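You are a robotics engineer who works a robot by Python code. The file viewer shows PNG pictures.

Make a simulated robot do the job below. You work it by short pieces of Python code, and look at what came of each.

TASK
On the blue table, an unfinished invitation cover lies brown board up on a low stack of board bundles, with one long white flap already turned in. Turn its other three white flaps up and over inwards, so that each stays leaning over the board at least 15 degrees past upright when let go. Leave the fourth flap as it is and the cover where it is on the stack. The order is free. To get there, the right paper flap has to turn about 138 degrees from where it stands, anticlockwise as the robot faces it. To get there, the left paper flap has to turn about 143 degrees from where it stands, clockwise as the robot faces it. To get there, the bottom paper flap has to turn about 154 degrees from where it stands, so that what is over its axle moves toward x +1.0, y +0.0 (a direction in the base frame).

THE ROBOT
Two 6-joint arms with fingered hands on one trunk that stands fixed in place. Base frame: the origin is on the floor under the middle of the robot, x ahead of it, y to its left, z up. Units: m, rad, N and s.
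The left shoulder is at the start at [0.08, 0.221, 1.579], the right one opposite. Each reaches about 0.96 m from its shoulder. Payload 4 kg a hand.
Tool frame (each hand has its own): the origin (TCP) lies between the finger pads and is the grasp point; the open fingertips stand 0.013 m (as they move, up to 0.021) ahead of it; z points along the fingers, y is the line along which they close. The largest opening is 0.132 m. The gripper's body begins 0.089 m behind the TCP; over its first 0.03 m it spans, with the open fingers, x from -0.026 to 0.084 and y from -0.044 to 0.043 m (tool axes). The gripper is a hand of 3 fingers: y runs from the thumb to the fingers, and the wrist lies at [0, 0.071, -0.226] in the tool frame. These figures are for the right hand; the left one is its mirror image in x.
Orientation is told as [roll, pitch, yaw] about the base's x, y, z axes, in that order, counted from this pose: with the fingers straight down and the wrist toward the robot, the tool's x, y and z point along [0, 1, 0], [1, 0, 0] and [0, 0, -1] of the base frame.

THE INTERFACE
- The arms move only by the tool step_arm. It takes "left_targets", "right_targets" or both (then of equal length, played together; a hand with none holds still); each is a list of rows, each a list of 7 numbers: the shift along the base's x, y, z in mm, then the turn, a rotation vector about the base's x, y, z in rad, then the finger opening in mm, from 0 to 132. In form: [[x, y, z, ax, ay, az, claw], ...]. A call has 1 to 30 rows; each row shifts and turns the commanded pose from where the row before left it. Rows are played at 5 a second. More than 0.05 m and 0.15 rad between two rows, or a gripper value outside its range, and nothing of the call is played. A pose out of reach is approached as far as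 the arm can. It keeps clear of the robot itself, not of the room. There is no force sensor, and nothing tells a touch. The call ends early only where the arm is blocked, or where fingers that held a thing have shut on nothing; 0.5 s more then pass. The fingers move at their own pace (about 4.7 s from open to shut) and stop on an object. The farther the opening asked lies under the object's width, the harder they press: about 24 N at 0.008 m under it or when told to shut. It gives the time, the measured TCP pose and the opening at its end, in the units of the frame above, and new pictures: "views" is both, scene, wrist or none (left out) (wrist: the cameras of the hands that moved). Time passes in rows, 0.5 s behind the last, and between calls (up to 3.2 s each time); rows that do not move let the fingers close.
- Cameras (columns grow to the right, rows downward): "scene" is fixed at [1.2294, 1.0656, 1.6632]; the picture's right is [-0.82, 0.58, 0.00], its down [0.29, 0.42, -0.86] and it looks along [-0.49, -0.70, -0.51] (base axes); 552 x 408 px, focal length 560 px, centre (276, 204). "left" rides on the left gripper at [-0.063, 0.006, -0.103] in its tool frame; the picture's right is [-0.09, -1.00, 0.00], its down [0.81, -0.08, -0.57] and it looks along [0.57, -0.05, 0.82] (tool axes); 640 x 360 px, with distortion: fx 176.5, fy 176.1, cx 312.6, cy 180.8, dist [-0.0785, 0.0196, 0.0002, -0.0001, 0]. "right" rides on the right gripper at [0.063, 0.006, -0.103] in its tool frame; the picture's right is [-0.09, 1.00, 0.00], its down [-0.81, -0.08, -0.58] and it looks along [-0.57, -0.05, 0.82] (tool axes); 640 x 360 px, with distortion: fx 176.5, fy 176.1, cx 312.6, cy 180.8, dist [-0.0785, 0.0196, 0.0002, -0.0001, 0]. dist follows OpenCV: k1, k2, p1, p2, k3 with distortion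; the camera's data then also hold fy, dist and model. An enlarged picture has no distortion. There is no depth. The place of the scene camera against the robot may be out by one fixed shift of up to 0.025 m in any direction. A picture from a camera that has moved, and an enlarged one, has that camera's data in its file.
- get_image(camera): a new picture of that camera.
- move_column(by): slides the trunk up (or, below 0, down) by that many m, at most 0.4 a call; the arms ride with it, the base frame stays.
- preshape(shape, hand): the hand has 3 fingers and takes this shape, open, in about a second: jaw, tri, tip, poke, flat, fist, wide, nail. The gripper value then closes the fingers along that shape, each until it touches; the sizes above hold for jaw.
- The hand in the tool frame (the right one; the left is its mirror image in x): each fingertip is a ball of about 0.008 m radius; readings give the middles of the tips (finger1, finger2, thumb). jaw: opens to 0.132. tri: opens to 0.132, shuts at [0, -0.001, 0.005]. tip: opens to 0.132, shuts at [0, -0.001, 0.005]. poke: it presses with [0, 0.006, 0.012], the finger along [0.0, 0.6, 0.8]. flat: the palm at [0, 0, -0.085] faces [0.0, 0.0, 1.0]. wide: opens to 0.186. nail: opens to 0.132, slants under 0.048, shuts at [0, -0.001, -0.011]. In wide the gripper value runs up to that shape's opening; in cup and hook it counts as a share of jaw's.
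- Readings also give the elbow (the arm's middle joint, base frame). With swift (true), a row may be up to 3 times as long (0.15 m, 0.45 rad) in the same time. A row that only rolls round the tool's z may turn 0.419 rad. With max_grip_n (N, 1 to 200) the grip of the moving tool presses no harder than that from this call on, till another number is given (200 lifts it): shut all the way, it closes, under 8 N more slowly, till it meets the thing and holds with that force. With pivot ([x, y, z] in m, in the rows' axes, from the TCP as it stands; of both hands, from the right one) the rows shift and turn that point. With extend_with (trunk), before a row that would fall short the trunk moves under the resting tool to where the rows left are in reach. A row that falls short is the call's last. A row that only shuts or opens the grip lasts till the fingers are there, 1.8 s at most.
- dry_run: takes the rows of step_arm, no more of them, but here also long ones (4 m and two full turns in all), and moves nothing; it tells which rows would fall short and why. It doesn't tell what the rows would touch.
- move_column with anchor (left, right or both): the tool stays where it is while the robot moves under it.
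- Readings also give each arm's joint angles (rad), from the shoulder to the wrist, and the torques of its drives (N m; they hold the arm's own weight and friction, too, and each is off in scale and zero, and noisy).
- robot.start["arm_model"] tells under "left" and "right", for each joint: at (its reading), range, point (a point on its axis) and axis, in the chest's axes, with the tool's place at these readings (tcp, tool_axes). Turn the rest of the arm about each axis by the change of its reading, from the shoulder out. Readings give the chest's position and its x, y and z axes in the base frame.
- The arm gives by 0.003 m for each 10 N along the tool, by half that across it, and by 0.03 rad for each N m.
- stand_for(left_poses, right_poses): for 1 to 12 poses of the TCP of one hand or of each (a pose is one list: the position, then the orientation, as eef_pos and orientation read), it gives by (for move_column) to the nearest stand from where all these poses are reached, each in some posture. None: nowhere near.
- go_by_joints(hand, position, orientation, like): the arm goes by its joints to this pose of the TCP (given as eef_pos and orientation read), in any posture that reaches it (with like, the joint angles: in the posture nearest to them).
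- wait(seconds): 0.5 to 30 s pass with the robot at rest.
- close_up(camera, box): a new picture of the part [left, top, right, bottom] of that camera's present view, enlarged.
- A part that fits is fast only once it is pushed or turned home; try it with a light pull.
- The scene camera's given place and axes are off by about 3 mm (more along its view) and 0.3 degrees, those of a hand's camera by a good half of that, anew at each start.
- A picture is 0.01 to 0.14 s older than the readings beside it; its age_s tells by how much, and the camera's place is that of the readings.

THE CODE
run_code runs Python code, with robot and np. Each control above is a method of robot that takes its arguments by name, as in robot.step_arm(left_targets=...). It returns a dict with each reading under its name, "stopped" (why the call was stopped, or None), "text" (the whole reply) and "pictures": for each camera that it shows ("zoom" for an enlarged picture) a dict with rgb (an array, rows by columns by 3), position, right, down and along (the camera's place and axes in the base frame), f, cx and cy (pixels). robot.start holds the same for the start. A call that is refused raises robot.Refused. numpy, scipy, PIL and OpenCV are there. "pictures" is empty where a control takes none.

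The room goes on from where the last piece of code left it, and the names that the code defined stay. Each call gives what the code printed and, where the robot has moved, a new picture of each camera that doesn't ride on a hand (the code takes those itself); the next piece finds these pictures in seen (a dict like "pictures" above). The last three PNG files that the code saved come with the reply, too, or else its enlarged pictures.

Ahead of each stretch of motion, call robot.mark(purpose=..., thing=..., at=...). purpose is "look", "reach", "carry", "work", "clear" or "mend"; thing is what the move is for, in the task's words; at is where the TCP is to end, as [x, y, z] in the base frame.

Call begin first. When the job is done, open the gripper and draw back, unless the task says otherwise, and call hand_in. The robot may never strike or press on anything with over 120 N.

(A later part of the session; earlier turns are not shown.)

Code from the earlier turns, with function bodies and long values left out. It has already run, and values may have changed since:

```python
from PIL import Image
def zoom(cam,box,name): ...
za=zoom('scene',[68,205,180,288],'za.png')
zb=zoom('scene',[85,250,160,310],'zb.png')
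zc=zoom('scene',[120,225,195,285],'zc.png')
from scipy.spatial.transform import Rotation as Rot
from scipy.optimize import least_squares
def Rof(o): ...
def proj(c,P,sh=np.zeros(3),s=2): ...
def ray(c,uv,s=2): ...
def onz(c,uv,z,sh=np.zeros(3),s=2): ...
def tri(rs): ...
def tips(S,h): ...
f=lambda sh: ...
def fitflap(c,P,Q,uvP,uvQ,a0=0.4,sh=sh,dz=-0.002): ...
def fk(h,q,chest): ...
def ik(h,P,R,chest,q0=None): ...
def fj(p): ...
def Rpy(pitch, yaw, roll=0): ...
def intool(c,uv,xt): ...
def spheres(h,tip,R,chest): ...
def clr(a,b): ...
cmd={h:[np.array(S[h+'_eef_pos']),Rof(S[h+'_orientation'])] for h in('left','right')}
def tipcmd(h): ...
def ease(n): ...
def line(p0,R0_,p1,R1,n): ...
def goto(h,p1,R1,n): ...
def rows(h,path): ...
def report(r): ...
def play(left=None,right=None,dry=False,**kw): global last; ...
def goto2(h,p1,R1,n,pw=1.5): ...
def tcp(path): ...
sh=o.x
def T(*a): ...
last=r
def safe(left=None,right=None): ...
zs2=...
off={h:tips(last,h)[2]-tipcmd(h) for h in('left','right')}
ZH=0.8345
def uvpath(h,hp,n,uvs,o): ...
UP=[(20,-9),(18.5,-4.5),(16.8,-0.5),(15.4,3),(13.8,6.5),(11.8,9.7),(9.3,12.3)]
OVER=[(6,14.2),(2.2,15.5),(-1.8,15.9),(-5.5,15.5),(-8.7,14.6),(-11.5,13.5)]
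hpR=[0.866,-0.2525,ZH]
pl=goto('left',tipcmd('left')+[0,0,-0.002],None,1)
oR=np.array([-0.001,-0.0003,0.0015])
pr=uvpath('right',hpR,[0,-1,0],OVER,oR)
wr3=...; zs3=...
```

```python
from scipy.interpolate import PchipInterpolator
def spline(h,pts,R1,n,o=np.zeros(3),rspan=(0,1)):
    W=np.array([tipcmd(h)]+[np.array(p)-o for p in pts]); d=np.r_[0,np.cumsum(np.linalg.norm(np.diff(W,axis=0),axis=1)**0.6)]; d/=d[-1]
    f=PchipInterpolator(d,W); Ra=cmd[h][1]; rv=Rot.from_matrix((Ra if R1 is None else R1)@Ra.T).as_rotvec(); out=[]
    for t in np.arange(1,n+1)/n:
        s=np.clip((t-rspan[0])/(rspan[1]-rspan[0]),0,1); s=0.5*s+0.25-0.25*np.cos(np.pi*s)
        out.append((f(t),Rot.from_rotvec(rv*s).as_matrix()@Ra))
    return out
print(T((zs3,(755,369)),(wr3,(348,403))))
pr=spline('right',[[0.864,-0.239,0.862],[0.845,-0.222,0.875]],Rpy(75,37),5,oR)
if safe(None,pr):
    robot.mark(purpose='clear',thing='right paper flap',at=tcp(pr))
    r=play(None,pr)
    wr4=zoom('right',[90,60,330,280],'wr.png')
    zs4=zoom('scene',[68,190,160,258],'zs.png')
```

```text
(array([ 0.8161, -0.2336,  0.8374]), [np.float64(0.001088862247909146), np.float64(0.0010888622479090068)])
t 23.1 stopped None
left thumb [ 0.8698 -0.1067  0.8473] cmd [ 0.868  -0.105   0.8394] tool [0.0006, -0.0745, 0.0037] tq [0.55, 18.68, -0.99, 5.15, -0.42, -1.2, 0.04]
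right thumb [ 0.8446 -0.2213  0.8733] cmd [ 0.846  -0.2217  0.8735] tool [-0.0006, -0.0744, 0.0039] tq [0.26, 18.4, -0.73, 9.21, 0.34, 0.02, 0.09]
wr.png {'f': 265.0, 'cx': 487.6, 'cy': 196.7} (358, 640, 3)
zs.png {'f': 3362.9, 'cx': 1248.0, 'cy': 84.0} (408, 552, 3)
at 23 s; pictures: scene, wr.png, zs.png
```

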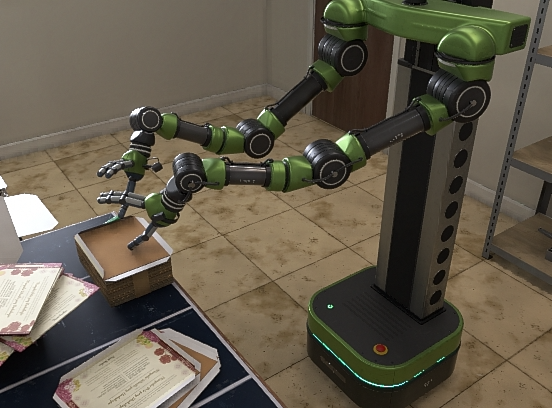

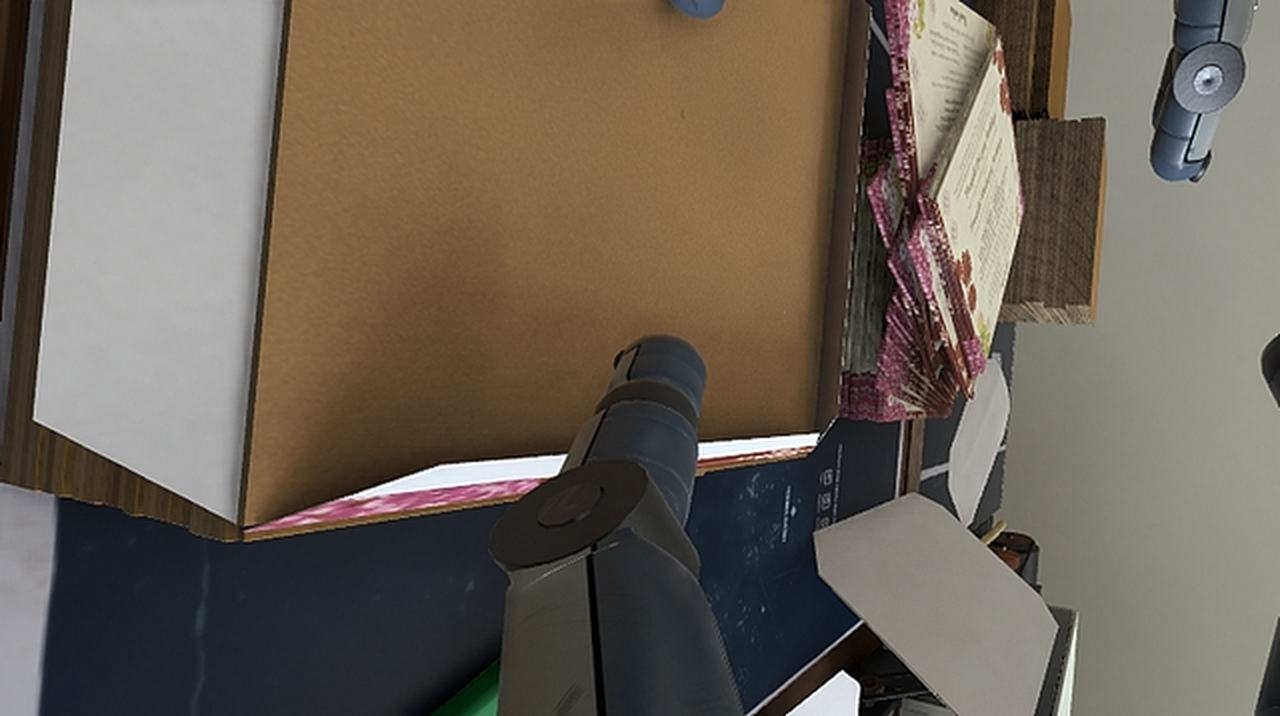

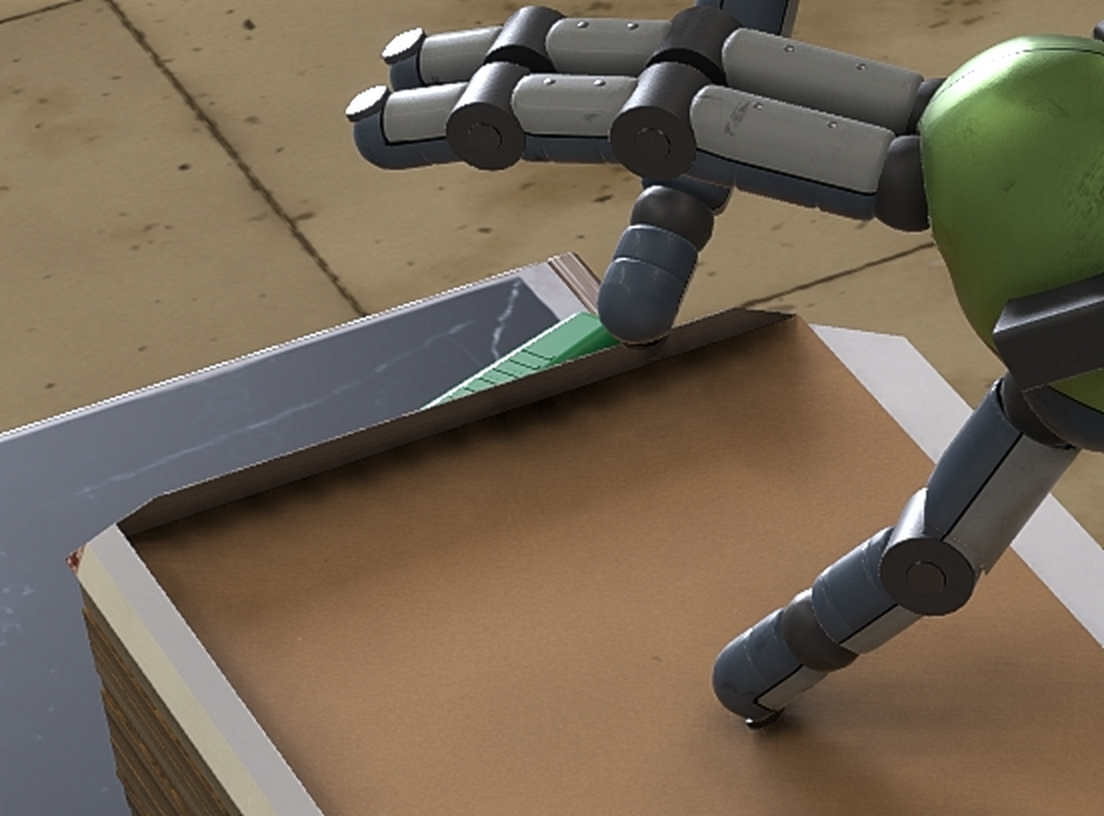

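```python
P,e=T((zs4,(737,309)),(wr4,(440,464)));H,e2=T((zs4,(796,316)),(wr4,(244,529)));print(P,e,H,e2,np.degrees(np.arctan2(P[2]-H[2],-(P[1]-H[1]))))
P2,e=T((zs4,(160,495)),(wr4,(818,433)));print(P2,e)
zB=0.836
A=onz(zb,(303,407),zB,sh);B=onz(zc,(721,409),zB,sh);C=onz(za,(655,111),zB,sh);D=A+C-B;print(A,B,C,D)
for dz in(-0.002,-0.001,0):
    print(dz,fitflap(zs4,C,D,(737,309),(160,495),2.0,sh,dz)[:3],fitflap(zs3,C,D,(755,369),(180,562),3.0,sh,dz)[:3],fitflap(zs2,C,D,(536,190),(139,319),1.5,sh,dz)[:3],fitflap(za,C,D,(571,98),(101,250),0.3,sh,dz)[:3])
```

```text
[ 0.8154 -0.243   0.8485] [np.float64(0.0007926576711454721), np.float64(0.0007926576711457447)] [ 0.7975 -0.2545  0.8341] [np.float64(0.0014201926303748181), np.float64(0.0014201926303749183)] 128.42851620168952
[ 0.9505 -0.2422  0.8494] [np.float64(0.000283932427275663), np.float64(0.00028393242727577377)]
[ 0.9706 -0.0268  0.836 ] [ 0.7991 -0.028   0.836 ] [ 0.7988 -0.2531  0.836 ] [ 0.9703 -0.252   0.836 ]
-0.002 (np.float64(0.06706437240756859), np.float64(0.022537401596756594), np.float64(127.88668791978353)) (np.float64(0.0672298496111257), np.float64(0.01988838330926519), np.float64(169.09200798542741)) (np.float64(0.0669170774249368), np.float64(0.019356593107774336), np.float64(86.17893628769741)) (np.float64(0.06776977933225578), np.float64(0.017306110518331065), np.float64(14.617041471880604))
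-0.001 (np.float64(0.0670643724099737), np.float64(0.02175684317324988), np.float64(129.50411536769562)) (np.float64(0.06722984960766154), np.float64(0.019723608779090906), np.float64(171.94563582849415)) (np.float64(0.06691707743113291), np.float64(0.018358936889035348), np.float64(85.97095826028098)) (np.float64(0.06776977933971869), np.float64(0.017081183222480305), np.float64(11.369546794507146))
0 (np.float64(0.06706437240699295), np.float64(0.020994903836975075), np.float64(131.24041076374579)) (np.float64(0.06722984961093806), np.float64(0.019608510591674615), np.float64(174.84002838671225)) (np.float64(0.06691707743248015), np.float64(0.01736155046665142), np.float64(85.73908168590893)) (np.float64(0.06776977934683051), np.float64(0.01691248607805708), np.float64(8.046384799466965))
at 23 s; pictures: none, as the robot has not moved
```

```python
yb=-0.185
pr=spline('right',[[0.795,-0.195,0.868],[0.764,yb,0.842],[0.765,yb,0.824],[0.7765,yb,0.8195]],Rpy(75,20),11,oR,(0,0.7))
hpB=[0.7985,yb,ZH]
chn=np.array(last['chest position'])
aL=spheres('left',tipcmd('left')+[0,0,0.007],cmd['left'][1],chn)[0]
print([round(clr(aL,spheres('right',p,R,chn)[0]),3) for p,R in pr+[(np.array([0.81,yb,0.848]),Rpy(75,20)),(np.array([0.815,yb,0.87]),Rpy(75,20))]])
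if safe(None,pr):
    robot.mark(purpose='reach',thing='bottom paper flap',at=tcp(pr))
    r=play(None,pr)
    wr5=zoom('right',[90,20,330,240],'wr.png')
    zs5=zoom('scene',[68,190,190,288],'zs.png')
```

```text
[np.float64(0.04), np.float64(0.04), np.float64(0.041), np.float64(0.041), np.float64(0.043), np.float64(0.038), np.float64(0.031), np.float64(0.028), np.float64(0.026), np.float64(0.027), np.float64(0.03), np.float64(0.025), np.float64(0.023)]
t 25.7 stopped None
left thumb [ 0.8695 -0.1065  0.8473] cmd [ 0.868  -0.105   0.8394] tool [0.0006, -0.0745, 0.0037] tq [0.88, 18.99, -0.91, 4.85, -0.46, -1.11, 0.03]
right thumb [ 0.7768 -0.1854  0.8209] cmd [ 0.7775 -0.1847  0.818 ] tool [-0.0006, -0.0744, 0.0039] tq [0.18, 14.72, -0.12, 8.2, -0.03, 0.25, 0.18]
wr.png {'f': 266.1, 'cx': 488.1, 'cy': 261.4} (358, 640, 3)
zs.png {'f': 2333.4, 'cx': 888.0, 'cy': 58.3} (408, 552, 3)
at 26 s; pictures: scene, wr.png, zs.png
```

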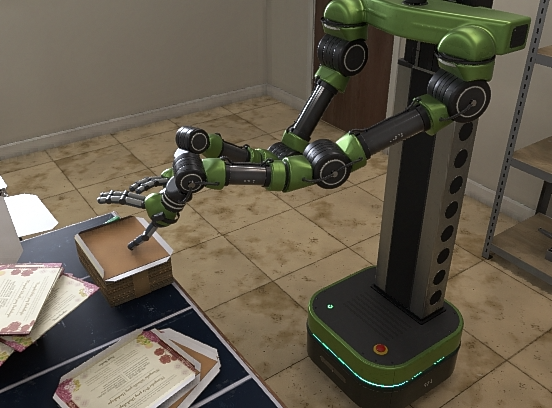

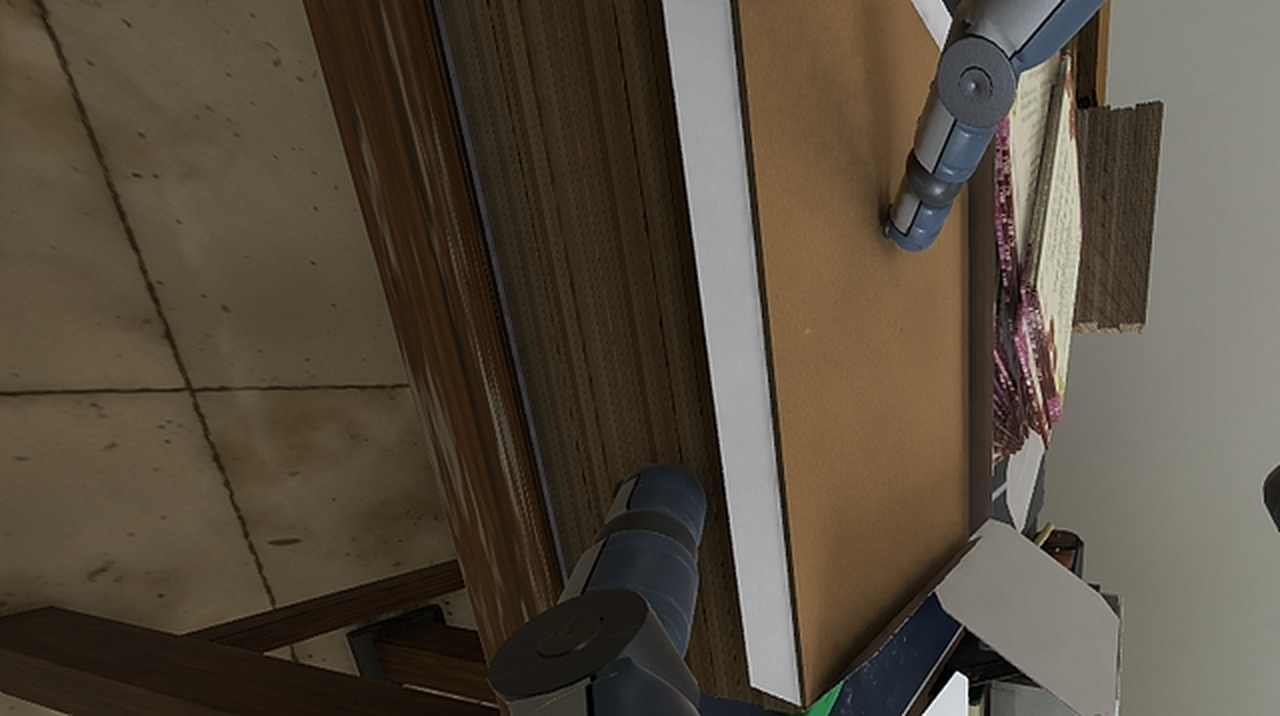

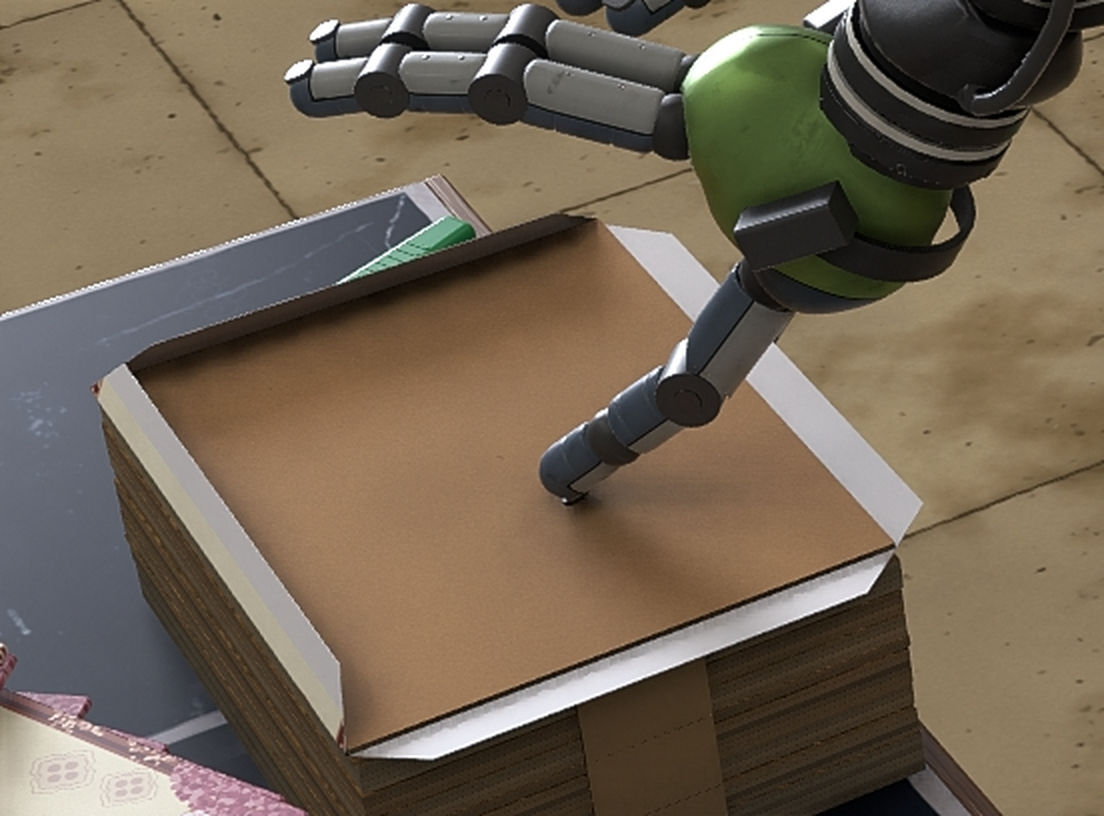

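```python
e1=onz(wr5,(783,500),0.836);e2=onz(wr5,(741,0),0.836);e3=onz(wr5,(726,490),0.8335);print(e1,e2,e3)
if abs(e1[0]-0.798)<0.003:
    hpB=[0.7980,yb,ZH]
    pr=uvpath('right',hpB,[-1,0,0],[(19.5,-10),(17.8,-5)]+UP[2:]+OVER,oR)
    if safe(None,pr):
        robot.mark(purpose='work',thing='bottom paper flap',at=tcp(pr))
        r=play(None,pr)
        wr6=zoom('right',[90,20,330,300],'wr.png')
        zs6=zoom('scene',[68,190,190,288],'zs.png')
```

```text
[ 0.7973 -0.1871  0.836 ] [ 0.7997 -0.0753  0.836 ] [ 0.7795 -0.1808  0.8335]
t 28.9 stopped None
left thumb [ 0.8694 -0.1064  0.8468] cmd [ 0.868  -0.105   0.8394] tool [0.0006, -0.0745, 0.0037] tq [0.68, 19.03, -0.85, 5.57, -0.43, -0.85, 0.02]
right thumb [ 0.8114 -0.1848  0.8476] cmd [ 0.8105 -0.1847  0.8465] tool [-0.0006, -0.0744, 0.0039] tq [0.69, 15.8, -0.58, 8.27, 0.05, 0.26, 0.01]
wr.png {'f': 209.0, 'cx': 452.0, 'cy': 205.3} (358, 640, 3)
zs.png {'f': 2333.4, 'cx': 888.0, 'cy': 58.3} (408, 552, 3)
at 29 s; pictures: scene, wr.png, zs.png
```

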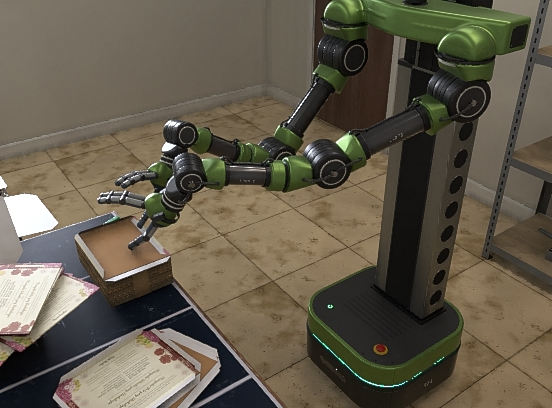

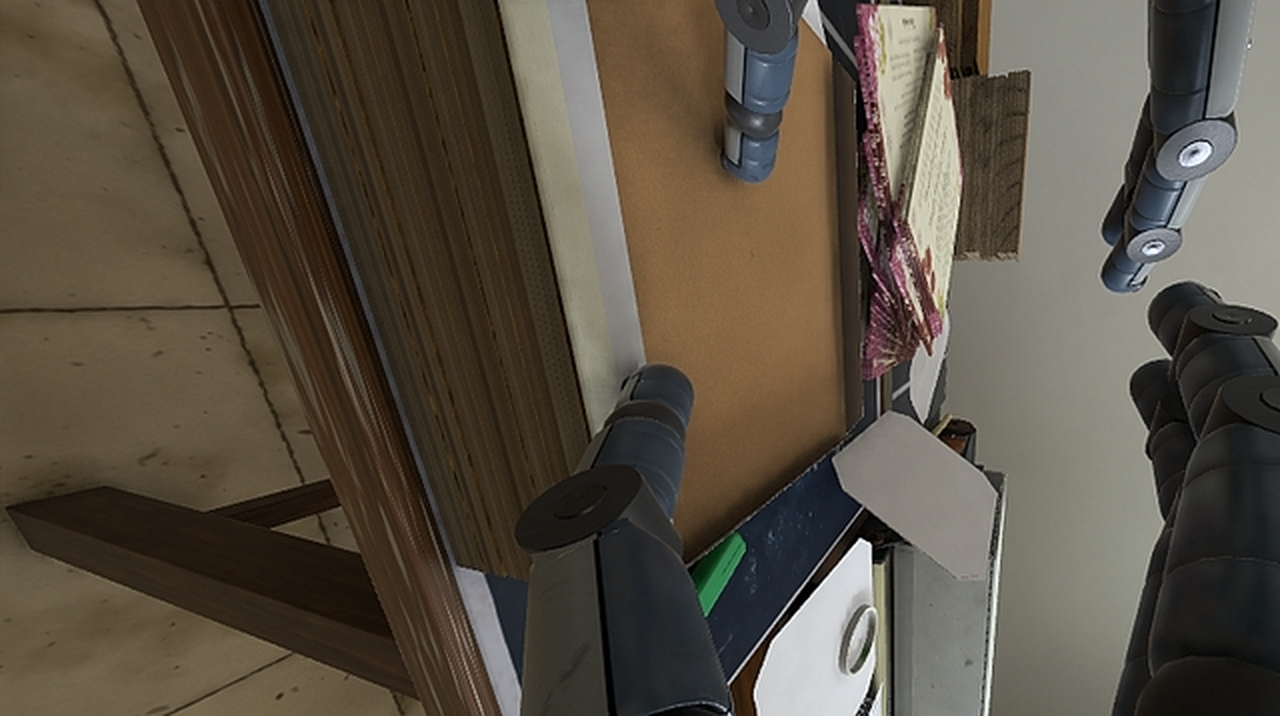

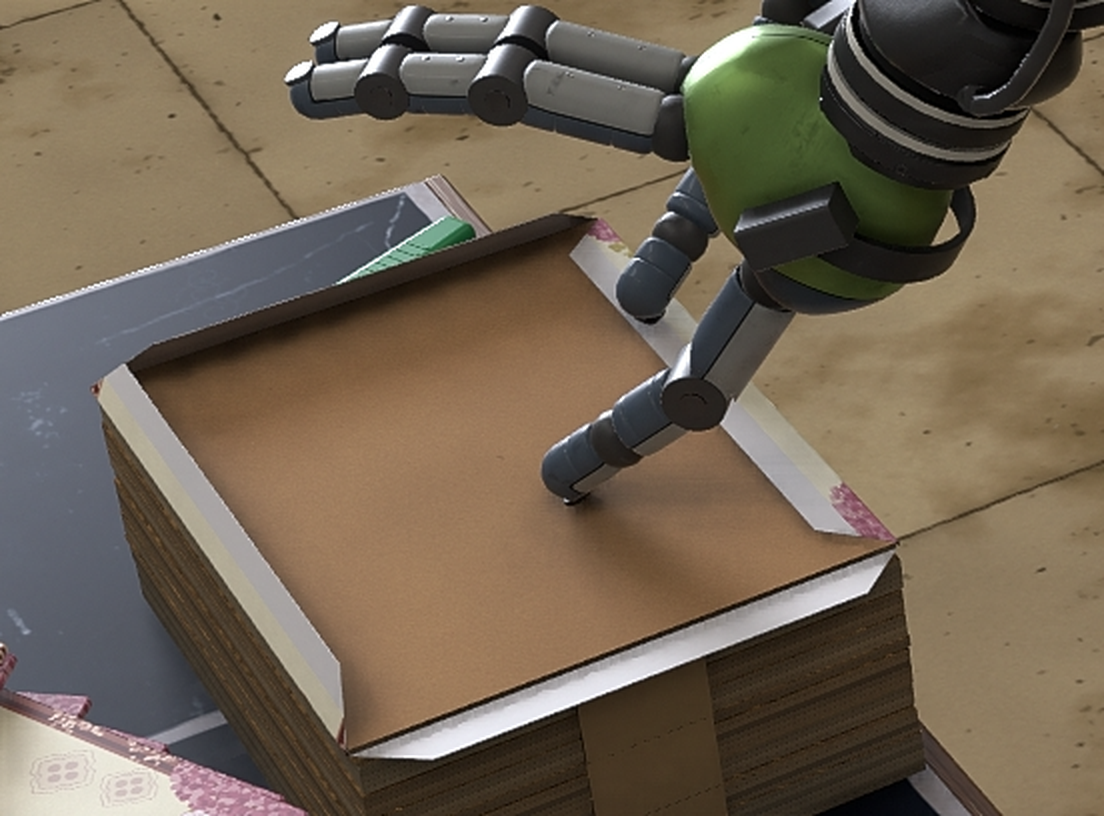

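```python
print(fitflap(zs6,B,C,(814,529),(570,256),3.0,sh,-0.001)[:3])
pr=spline('right',[[0.813,yb,0.863],[0.828,yb-0.002,0.874]],None,4,oR)
print([round(clr(aL,spheres('right',p,R,chn)[0]),3) for p,R in pr])
if safe(None,pr):
    robot.mark(purpose='clear',thing='bottom paper flap',at=tcp(pr))
    r=play(None,pr)
    wr7=zoom('right',[90,20,330,300],'wr.png')
    zs7=zoom('scene',[68,205,180,288],'zs.png')
```

```text
(np.float64(0.09423097058099528), np.float64(0.017385850358709477), np.float64(173.4658794505226))
[np.float64(0.024), np.float64(0.022), np.float64(0.019), np.float64(0.015)]
t 30.4 stopped None
left thumb [ 0.8701 -0.1059  0.8471] cmd [ 0.868  -0.105   0.8394] tool [0.0, -0.0752, 0.0054] tq [0.42, 19.17, -0.92, 4.52, -0.46, -0.9, 0.02]
right thumb [ 0.8288 -0.1871  0.8743] cmd [ 0.829  -0.1867  0.8725] tool [-0.0006, -0.0744, 0.0039] tq [0.5, 17.67, -0.69, 8.63, -0.1, 0.37, 0.15]
wr.png {'f': 209.0, 'cx': 452.0, 'cy': 205.3} (358, 640, 3)
zs.png {'f': 2755.2, 'cx': 1023.2, 'cy': -4.9} (408, 552, 3)
at 30 s; pictures: scene, wr.png, zs.png
```

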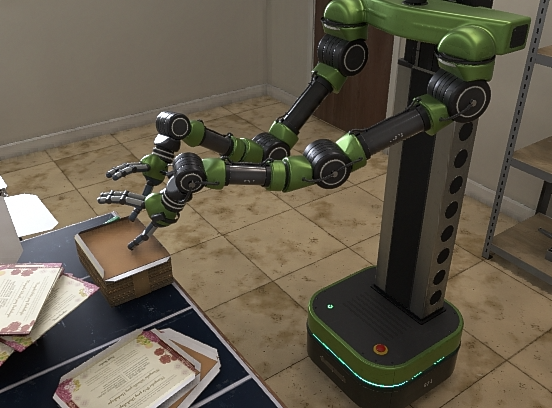

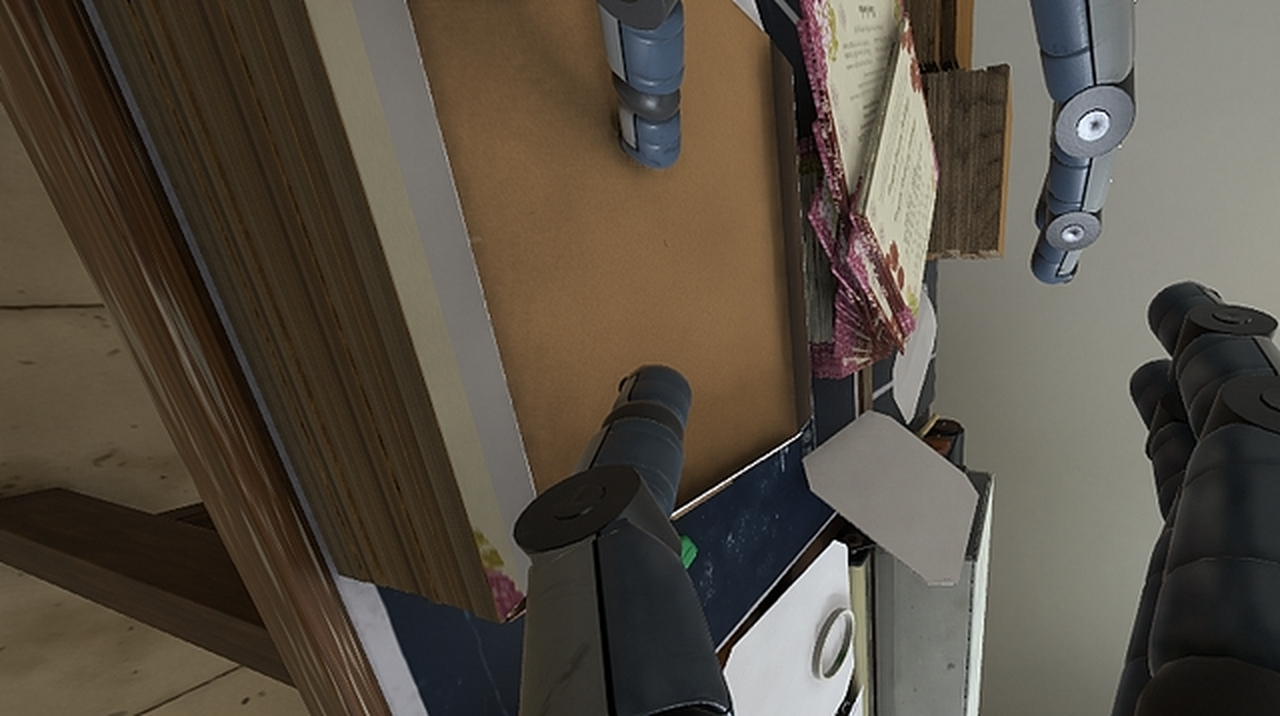

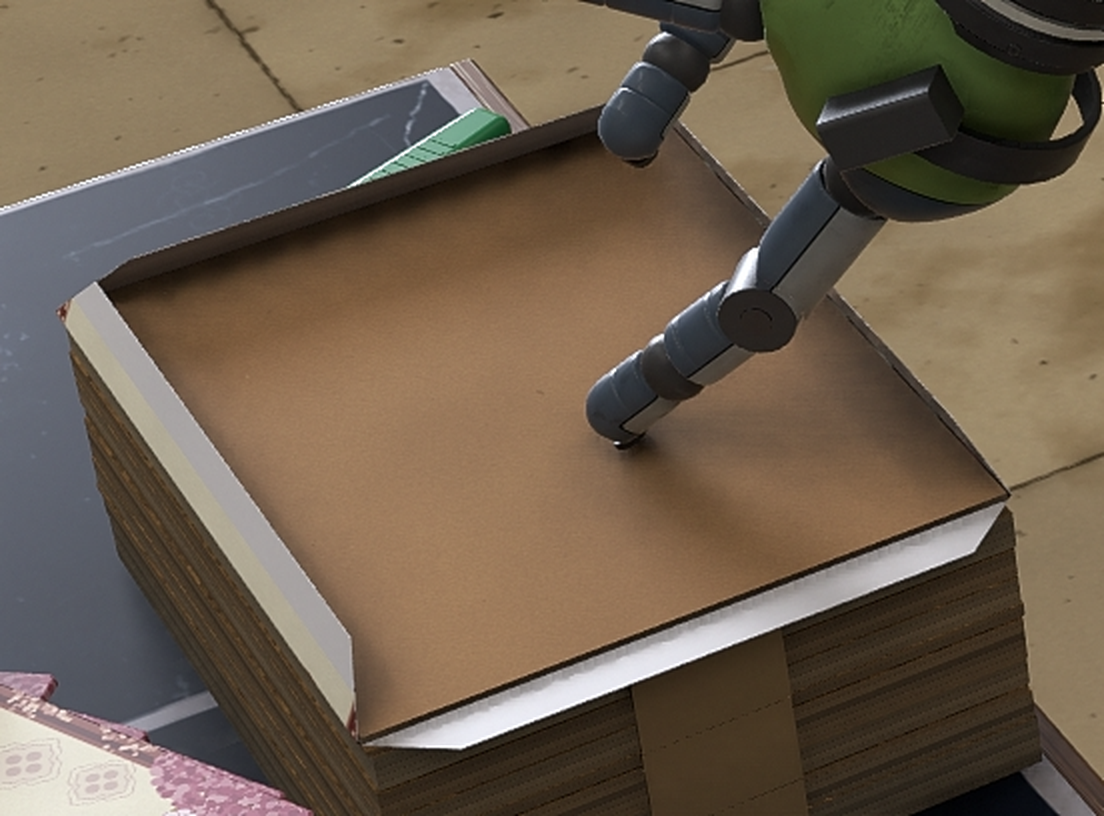

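```python
zc7=zoom('scene',[120,225,195,285],'zc.png')
zd7=zoom('scene',[150,232,180,260],'zd.png')
from PIL import ImageDraw
def overlay(c,P,Q,name,angs,L,w=0.018,dz=-0.001,du=0.0005,s=2,crop=None):
    im=Image.fromarray(c['rgb']); im=im.resize((im.width*s,im.height*s),Image.LANCZOS); d=ImageDraw.Draw(im)
    m=(P+Q)/2+[0,0,dz]; e=(P-Q)/np.linalg.norm(P-Q); n=np.cross(e,[0,0,1]); n*=np.sign(n@(m-(A+C)/2))
    s_=sh if c['position'][0]>1.2 else np.zeros(3)
    for a in angs:
        t=m+du*n+w*(np.cos(np.radians(a))*n+np.sin(np.radians(a))*np.array([0,0,1]))
        for sg in(1,-1):
            u=proj(c,t+sg*L*e,s_,s); d.ellipse([u[0]-2,u[1]-2,u[0]+2,u[1]+2],fill='red'); d.text((u[0]+3,u[1]-12),str(a),fill='yellow')
    im.save(name)
overlay(zd7,B,C,'zd.png',(0,90,105,120,135,180),0.094)
wl7=zoom('left',[380,100,600,360],'wl.png')
```

```text
zc.png {'f': 3811.3, 'cx': 1081.8, 'cy': -142.8} (408, 552, 3)
zd.png {'f': 8167.1, 'cx': 1893.4, 'cy': -408.0} (408, 552, 3)
wl.png {'f': 224.6, 'cx': 82.4, 'cy': 111.0} (358, 640, 3)
at 30 s; pictures: zc.png, zd.png, wl.png
```

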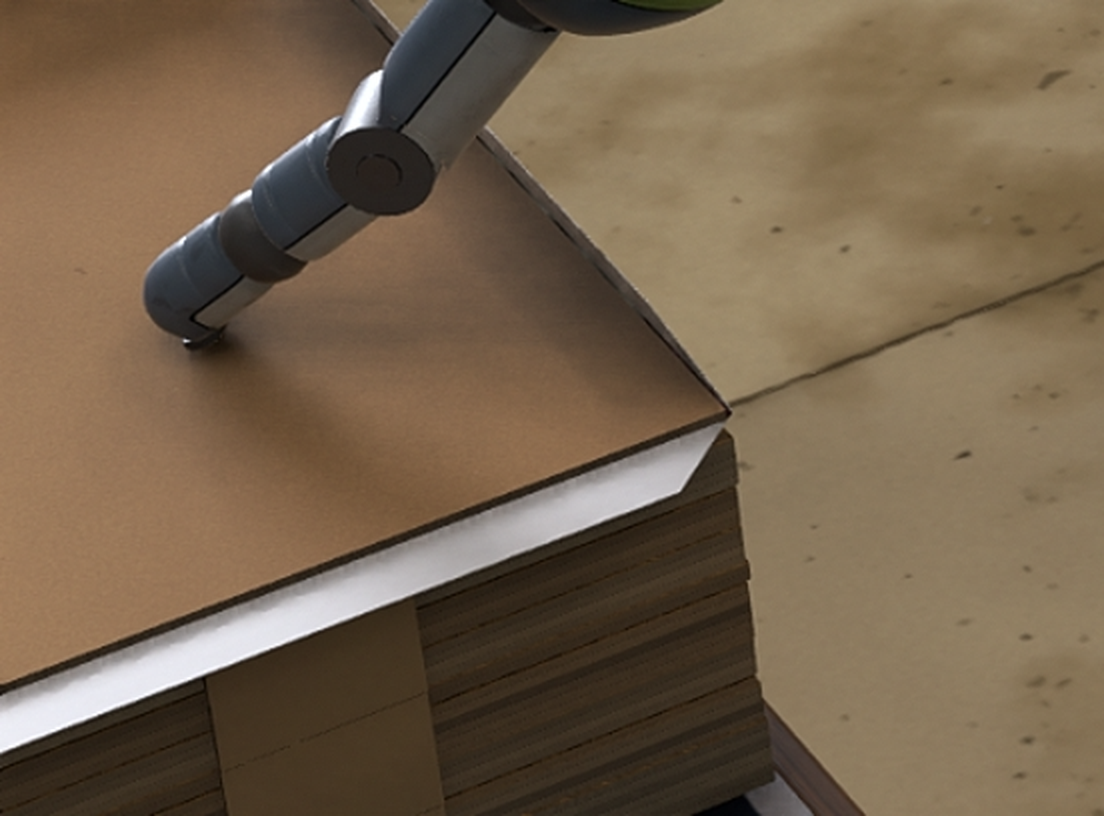

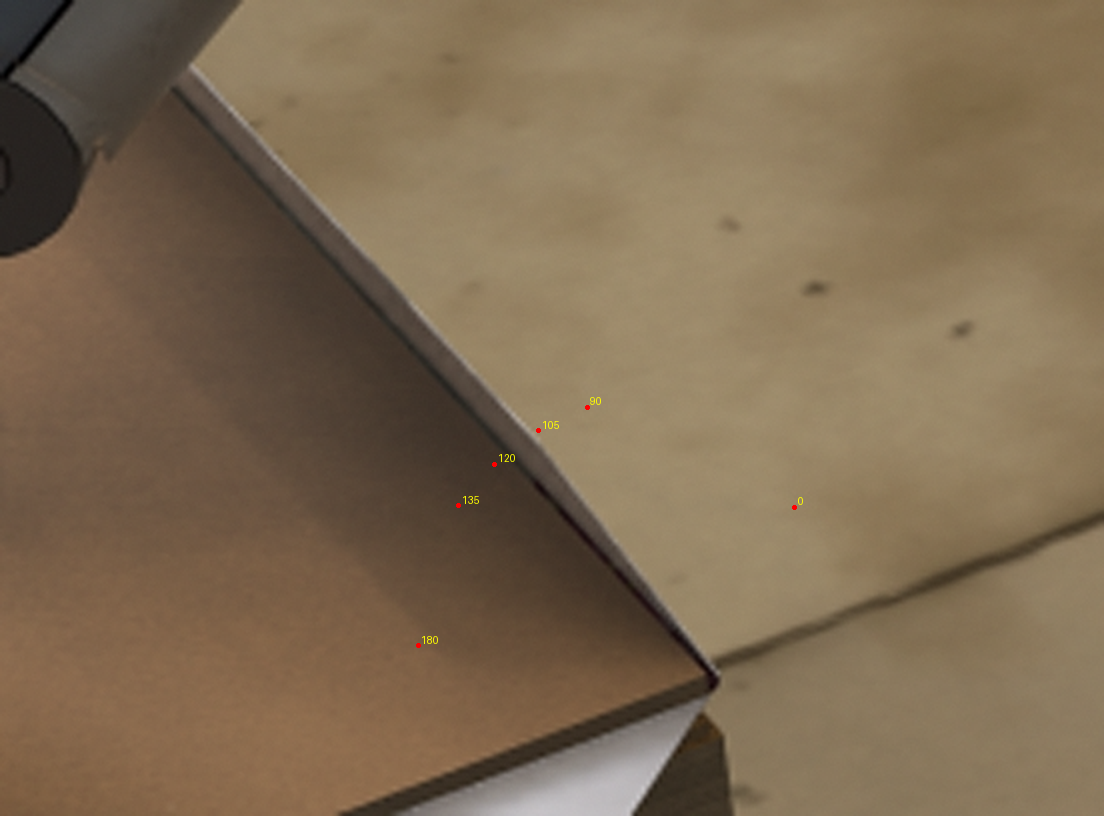

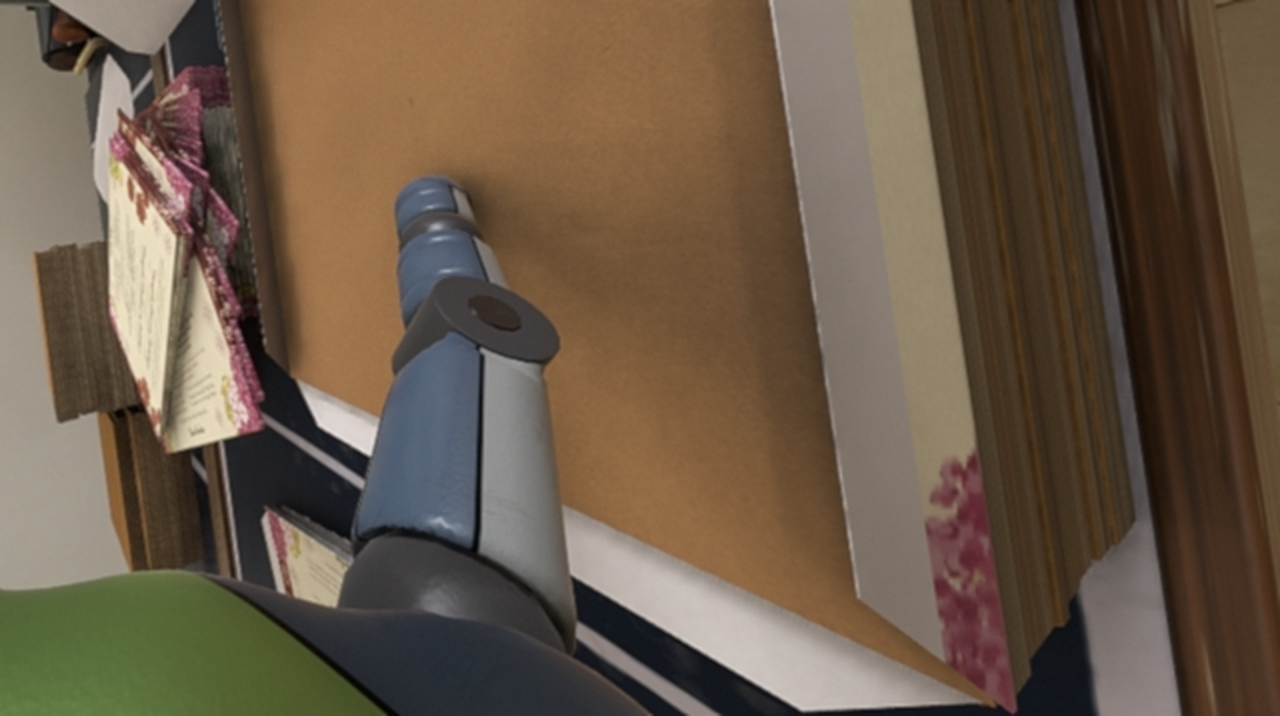

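```python
def ang2(c,root,tip,n,e,w=0.018,zr_=0.8355):
    s_=sh if c['position'][0]>1.2 else np.zeros(3)
    H=onz(c,root,zr_,s_); n=np.array(n,float); e=np.array(e,float)
    f=lambda p: proj(c,H+p[1]*e+w*(np.cos(p[0])*n+np.sin(p[0])*np.array([0,0,1])),s_)-tip
    o=least_squares(f,[2.0,0.018]); return H,np.degrees(o.x[0]),o.x[1],o.fun
for w in(0.017,0.018,0.019): print(ang2(zd7,(720,681),(540,439),[-1,0,0],[0,-1,0],w))
P,e=T((zd7,(540,439)),(wl7,(857,598)));H,e2=T((zd7,(720,681)),(wl7,(1015,712)));print(P,H,e,e2,np.degrees(np.arctan2(P[2]-H[2],H[0]-P[0])),np.hypot(P[2]-H[2],H[0]-P[0]))
print(ang2(zs4,(796,316),(737,309),[0,-1,0],[1,0,0]))
print(ang2(wr4,(244,529),(440,464),[0,-1,0],[1,0,0]))
print(ang2(zs6,(896,541),(814,529),[-1,0,0],[0,-1,0]))
```

```text
(array([ 0.7977, -0.0263,  0.8355]), np.float64(109.18235767449251), np.float64(0.02019344842704126), array([ 0., -0.]))
(array([ 0.7977, -0.0263,  0.8355]), np.float64(109.68367732292234), np.float64(0.018983485352902077), array([-0.,  0.]))
(array([ 0.7977, -0.0263,  0.8355]), np.float64(110.13167328985513), np.float64(0.01777501141100921), array([ 0., -0.]))
[ 0.8035 -0.0463  0.8519] [ 0.797  -0.0281  0.8341] [np.float64(0.0001888406837733771), np.float64(0.00018884068377353257)] [np.float64(7.310513839627292e-05), np.float64(7.310513839619708e-05)] 110.1795677031679 0.01888914457385725
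(array([ 0.799 , -0.2539,  0.8355]), np.float64(129.47930250185902), np.float64(0.01732915089552428), array([0., 0.]))
(array([ 0.7956, -0.2533,  0.8355]), np.float64(127.45370116392554), np.float64(0.018297856476286307), array([0., 0.]))
(array([ 0.7978, -0.0285,  0.8355]), np.float64(178.30652150338094), np.float64(0.019130292992688456), array([ 0., -0.]))
at 30 s; pictures: none, as the robot has not moved
```

```python
oL=np.array([0.001,0.0,0.0018])
xl=0.866
pl=spline('left',[[0.869,-0.098,0.862],[xl,-0.03,0.866],[xl,0.008,0.845],[xl,0.007,0.826],[xl,-0.005,0.8205]],Rpy(75,-44),14,oL,(0.15,0.75))
pr=spline('right',[[0.835,-0.186,0.874],[0.860,-0.172,0.866],[0.865,-0.17,0.852],[0.865,-0.17,0.8425]],Rpy(70,24),12,oR,(0.1,0.7))
pr_=pr+[pr[-1]]*2
print([round(clr(spheres('left',*a,chn)[0],spheres('right',*b,chn)[0]),3) for a,b in zip(pl,pr_)])
if safe(pl,pr):
    robot.mark(purpose='reach',thing='left paper flap',at=tcp(pl))
    r=play(pl,pr)
    wl8=zoom('left',[300,20,540,240],'wl.png')
    zs8=zoom('scene',[68,205,190,300],'zs.png')
    zd8=zoom('scene',[150,232,180,260],'zd.png')
```

```text
[np.float64(0.012), np.float64(0.011), np.float64(0.013), np.float64(0.016), np.float64(0.026), np.float64(0.04), np.float64(0.054), np.float64(0.068), np.float64(0.082), np.float64(0.09), np.float64(0.09), np.float64(0.09), np.float64(0.088), np.float64(0.079)]
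t 34.7 stopped None
left thumb [ 0.8628 -0.0053  0.8192] cmd [ 0.865  -0.005   0.8187] tool [-0.0005, -0.0751, 0.0032] tq [0.02, 25.57, -1.18, 9.97, 0.38, 0.75, 0.03]
right thumb [ 0.8641 -0.1689  0.8458] cmd [ 0.866  -0.1697  0.841 ] tool [0.0, -0.0744, 0.0041] tq [0.21, 13.61, -0.34, 4.31, -0.36, -1.18, 0.05]
wl.png {'f': 265.8, 'cx': 144.0, 'cy': 261.5} (358, 640, 3)
zs.png {'f': 2407.1, 'cx': 907.3, 'cy': -4.3} (408, 552, 3)
zd.png {'f': 8167.1, 'cx': 1893.4, 'cy': -408.0} (408, 552, 3)
at 35 s; pictures: scene, wl.png, zs.png, zd.png
```

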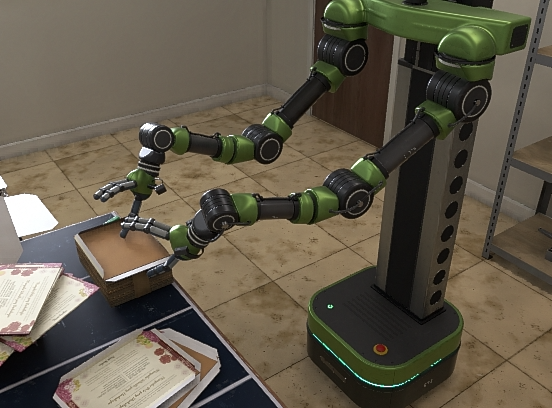

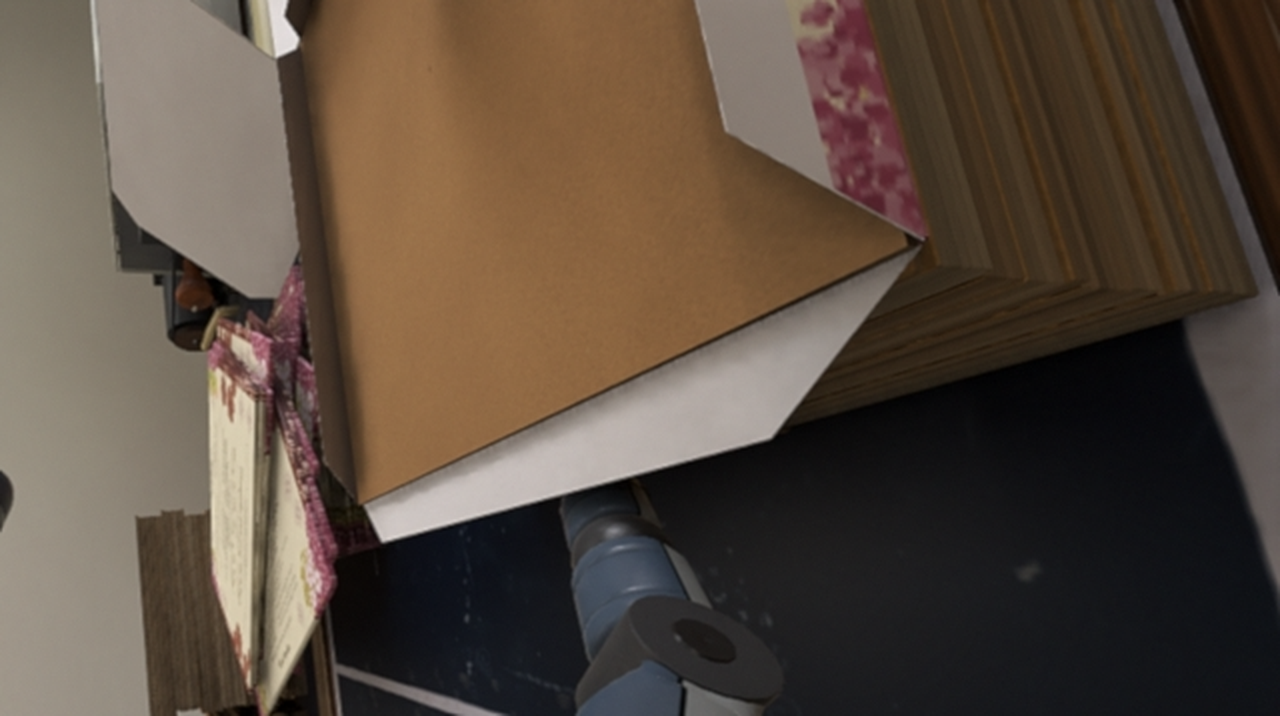

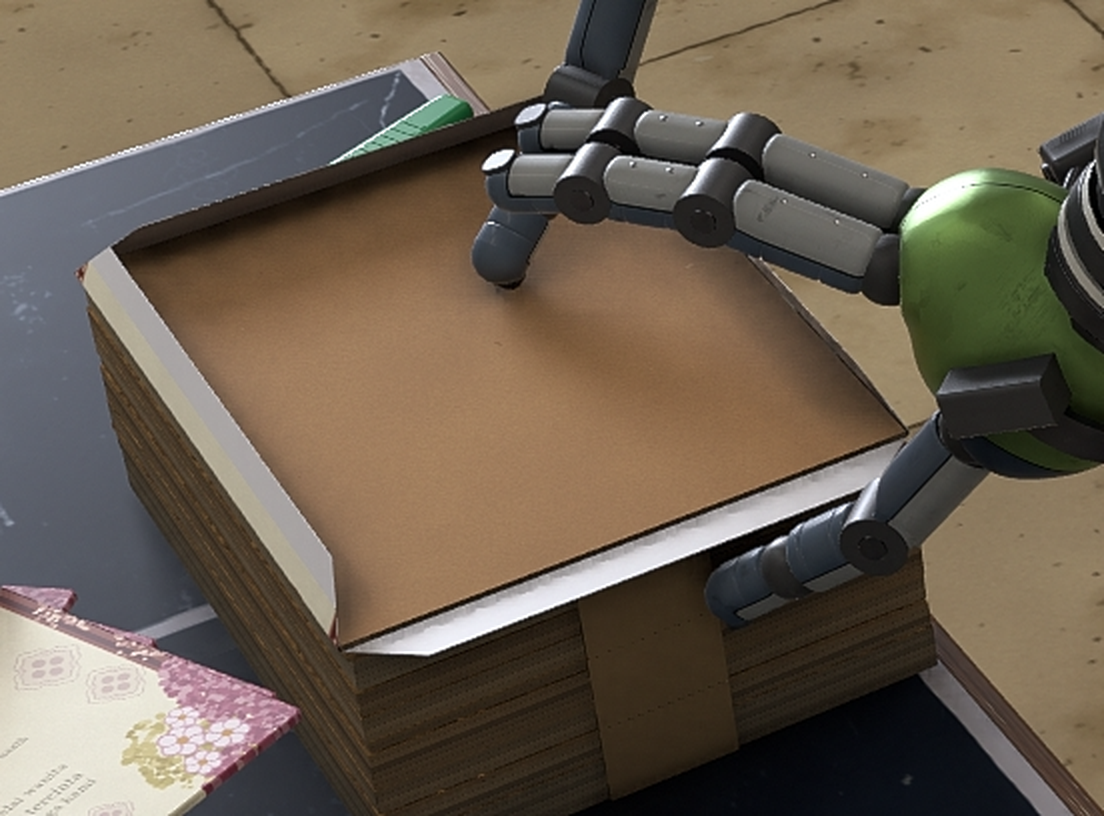

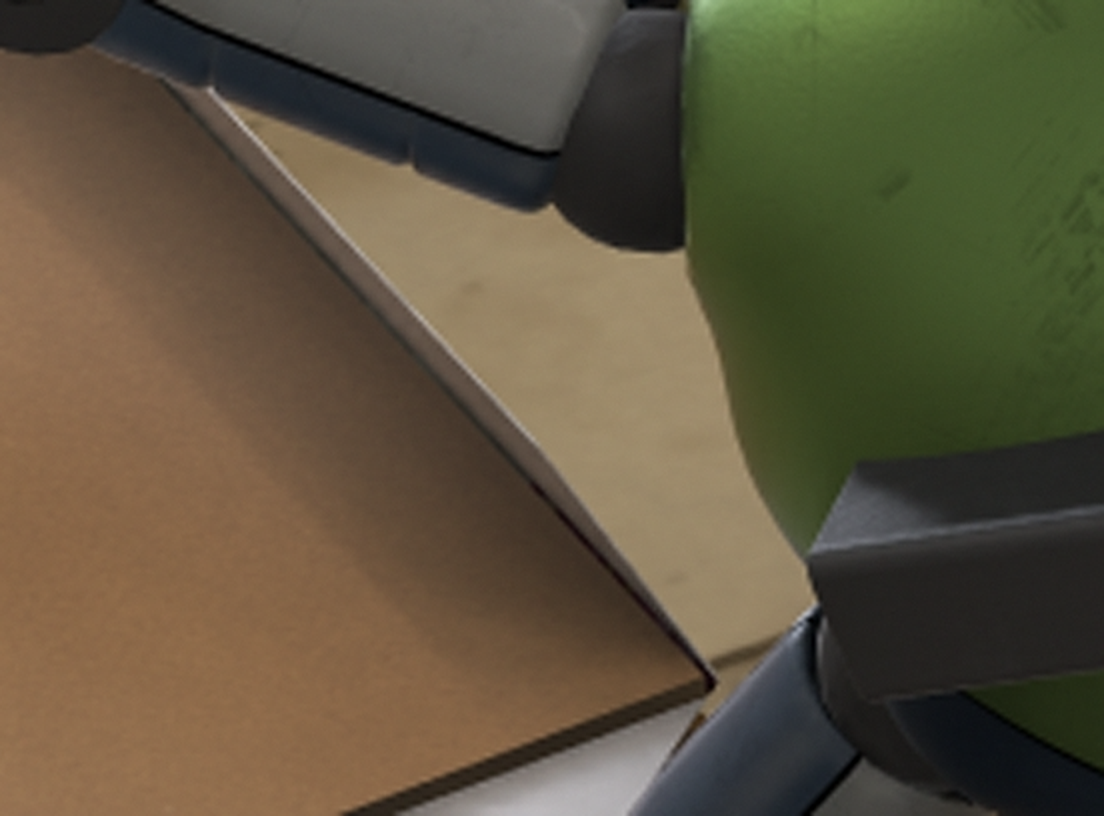

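```python
e1=onz(wl8,(905,247),0.836);e2=onz(wl8,(600,391),0.836);print(e1,e2,T((zd8,(704,676)),(wl8,(905,247))),T((zs8,(429,656)),(wl8,(382,542))),proj(zs8,tipcmd('left'),sh))
P,e=T((zd8,(537,440)),(wl8,(726,131)));H,e2_=T((zd8,(717,682)),(wl8,(927,238)));print(np.degrees(np.arctan2(P[2]-H[2],H[0]-P[0])))
if abs(e2[1]+0.0275)<0.003:
    oL=np.array([0.001,0.0,0.0012])
    hpL=[xl,-0.0272,ZH]
    pl=uvpath('left',hpL,[0,1,0],[(19.5,-10),(17.8,-5)]+UP[2:]+OVER,oL)
    if safe(pl,None):
        robot.mark(purpose='work',thing='left paper flap',at=tcp(pl))
        r=play(pl,None)
        wl9=zoom('left',[300,40,560,280],'wl.png')
        zs9=zoom('scene',[68,205,190,300],'zs.png')
```

```text
[ 0.7991 -0.0267  0.836 ] [ 0.8435 -0.0269  0.836 ] (array([ 0.7989, -0.0266,  0.8364]), [np.float64(1.450975942204842e-05), np.float64(1.4509759422001212e-05)]) (array([ 0.9521, -0.0091,  0.8353]), [np.float64(0.0005300197797918465), np.float64(0.0005300197797918003)]) [734.6521 596.4293]
109.90893773590373
t 37.7 stopped None
left thumb [ 0.8649 -0.0389  0.8469] cmd [ 0.865  -0.0387  0.8468] tool [-0.0005, -0.0751, 0.0032] tq [-0.47, 26.38, -1.21, 9.52, 0.23, 0.75, 0.11]
right thumb [ 0.8648 -0.169   0.8477] cmd [ 0.866  -0.1697  0.841 ] tool [0.0003, -0.0745, 0.0034] tq [0.75, 12.18, -0.44, 2.85, -0.73, -1.48, 0.0]
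wl.png {'f': 244.8, 'cx': 143.2, 'cy': 210.0} (358, 640, 3)
zs.png {'f': 2407.1, 'cx': 907.3, 'cy': -4.3} (408, 552, 3)
at 38 s; pictures: scene, wl.png, zs.png
```

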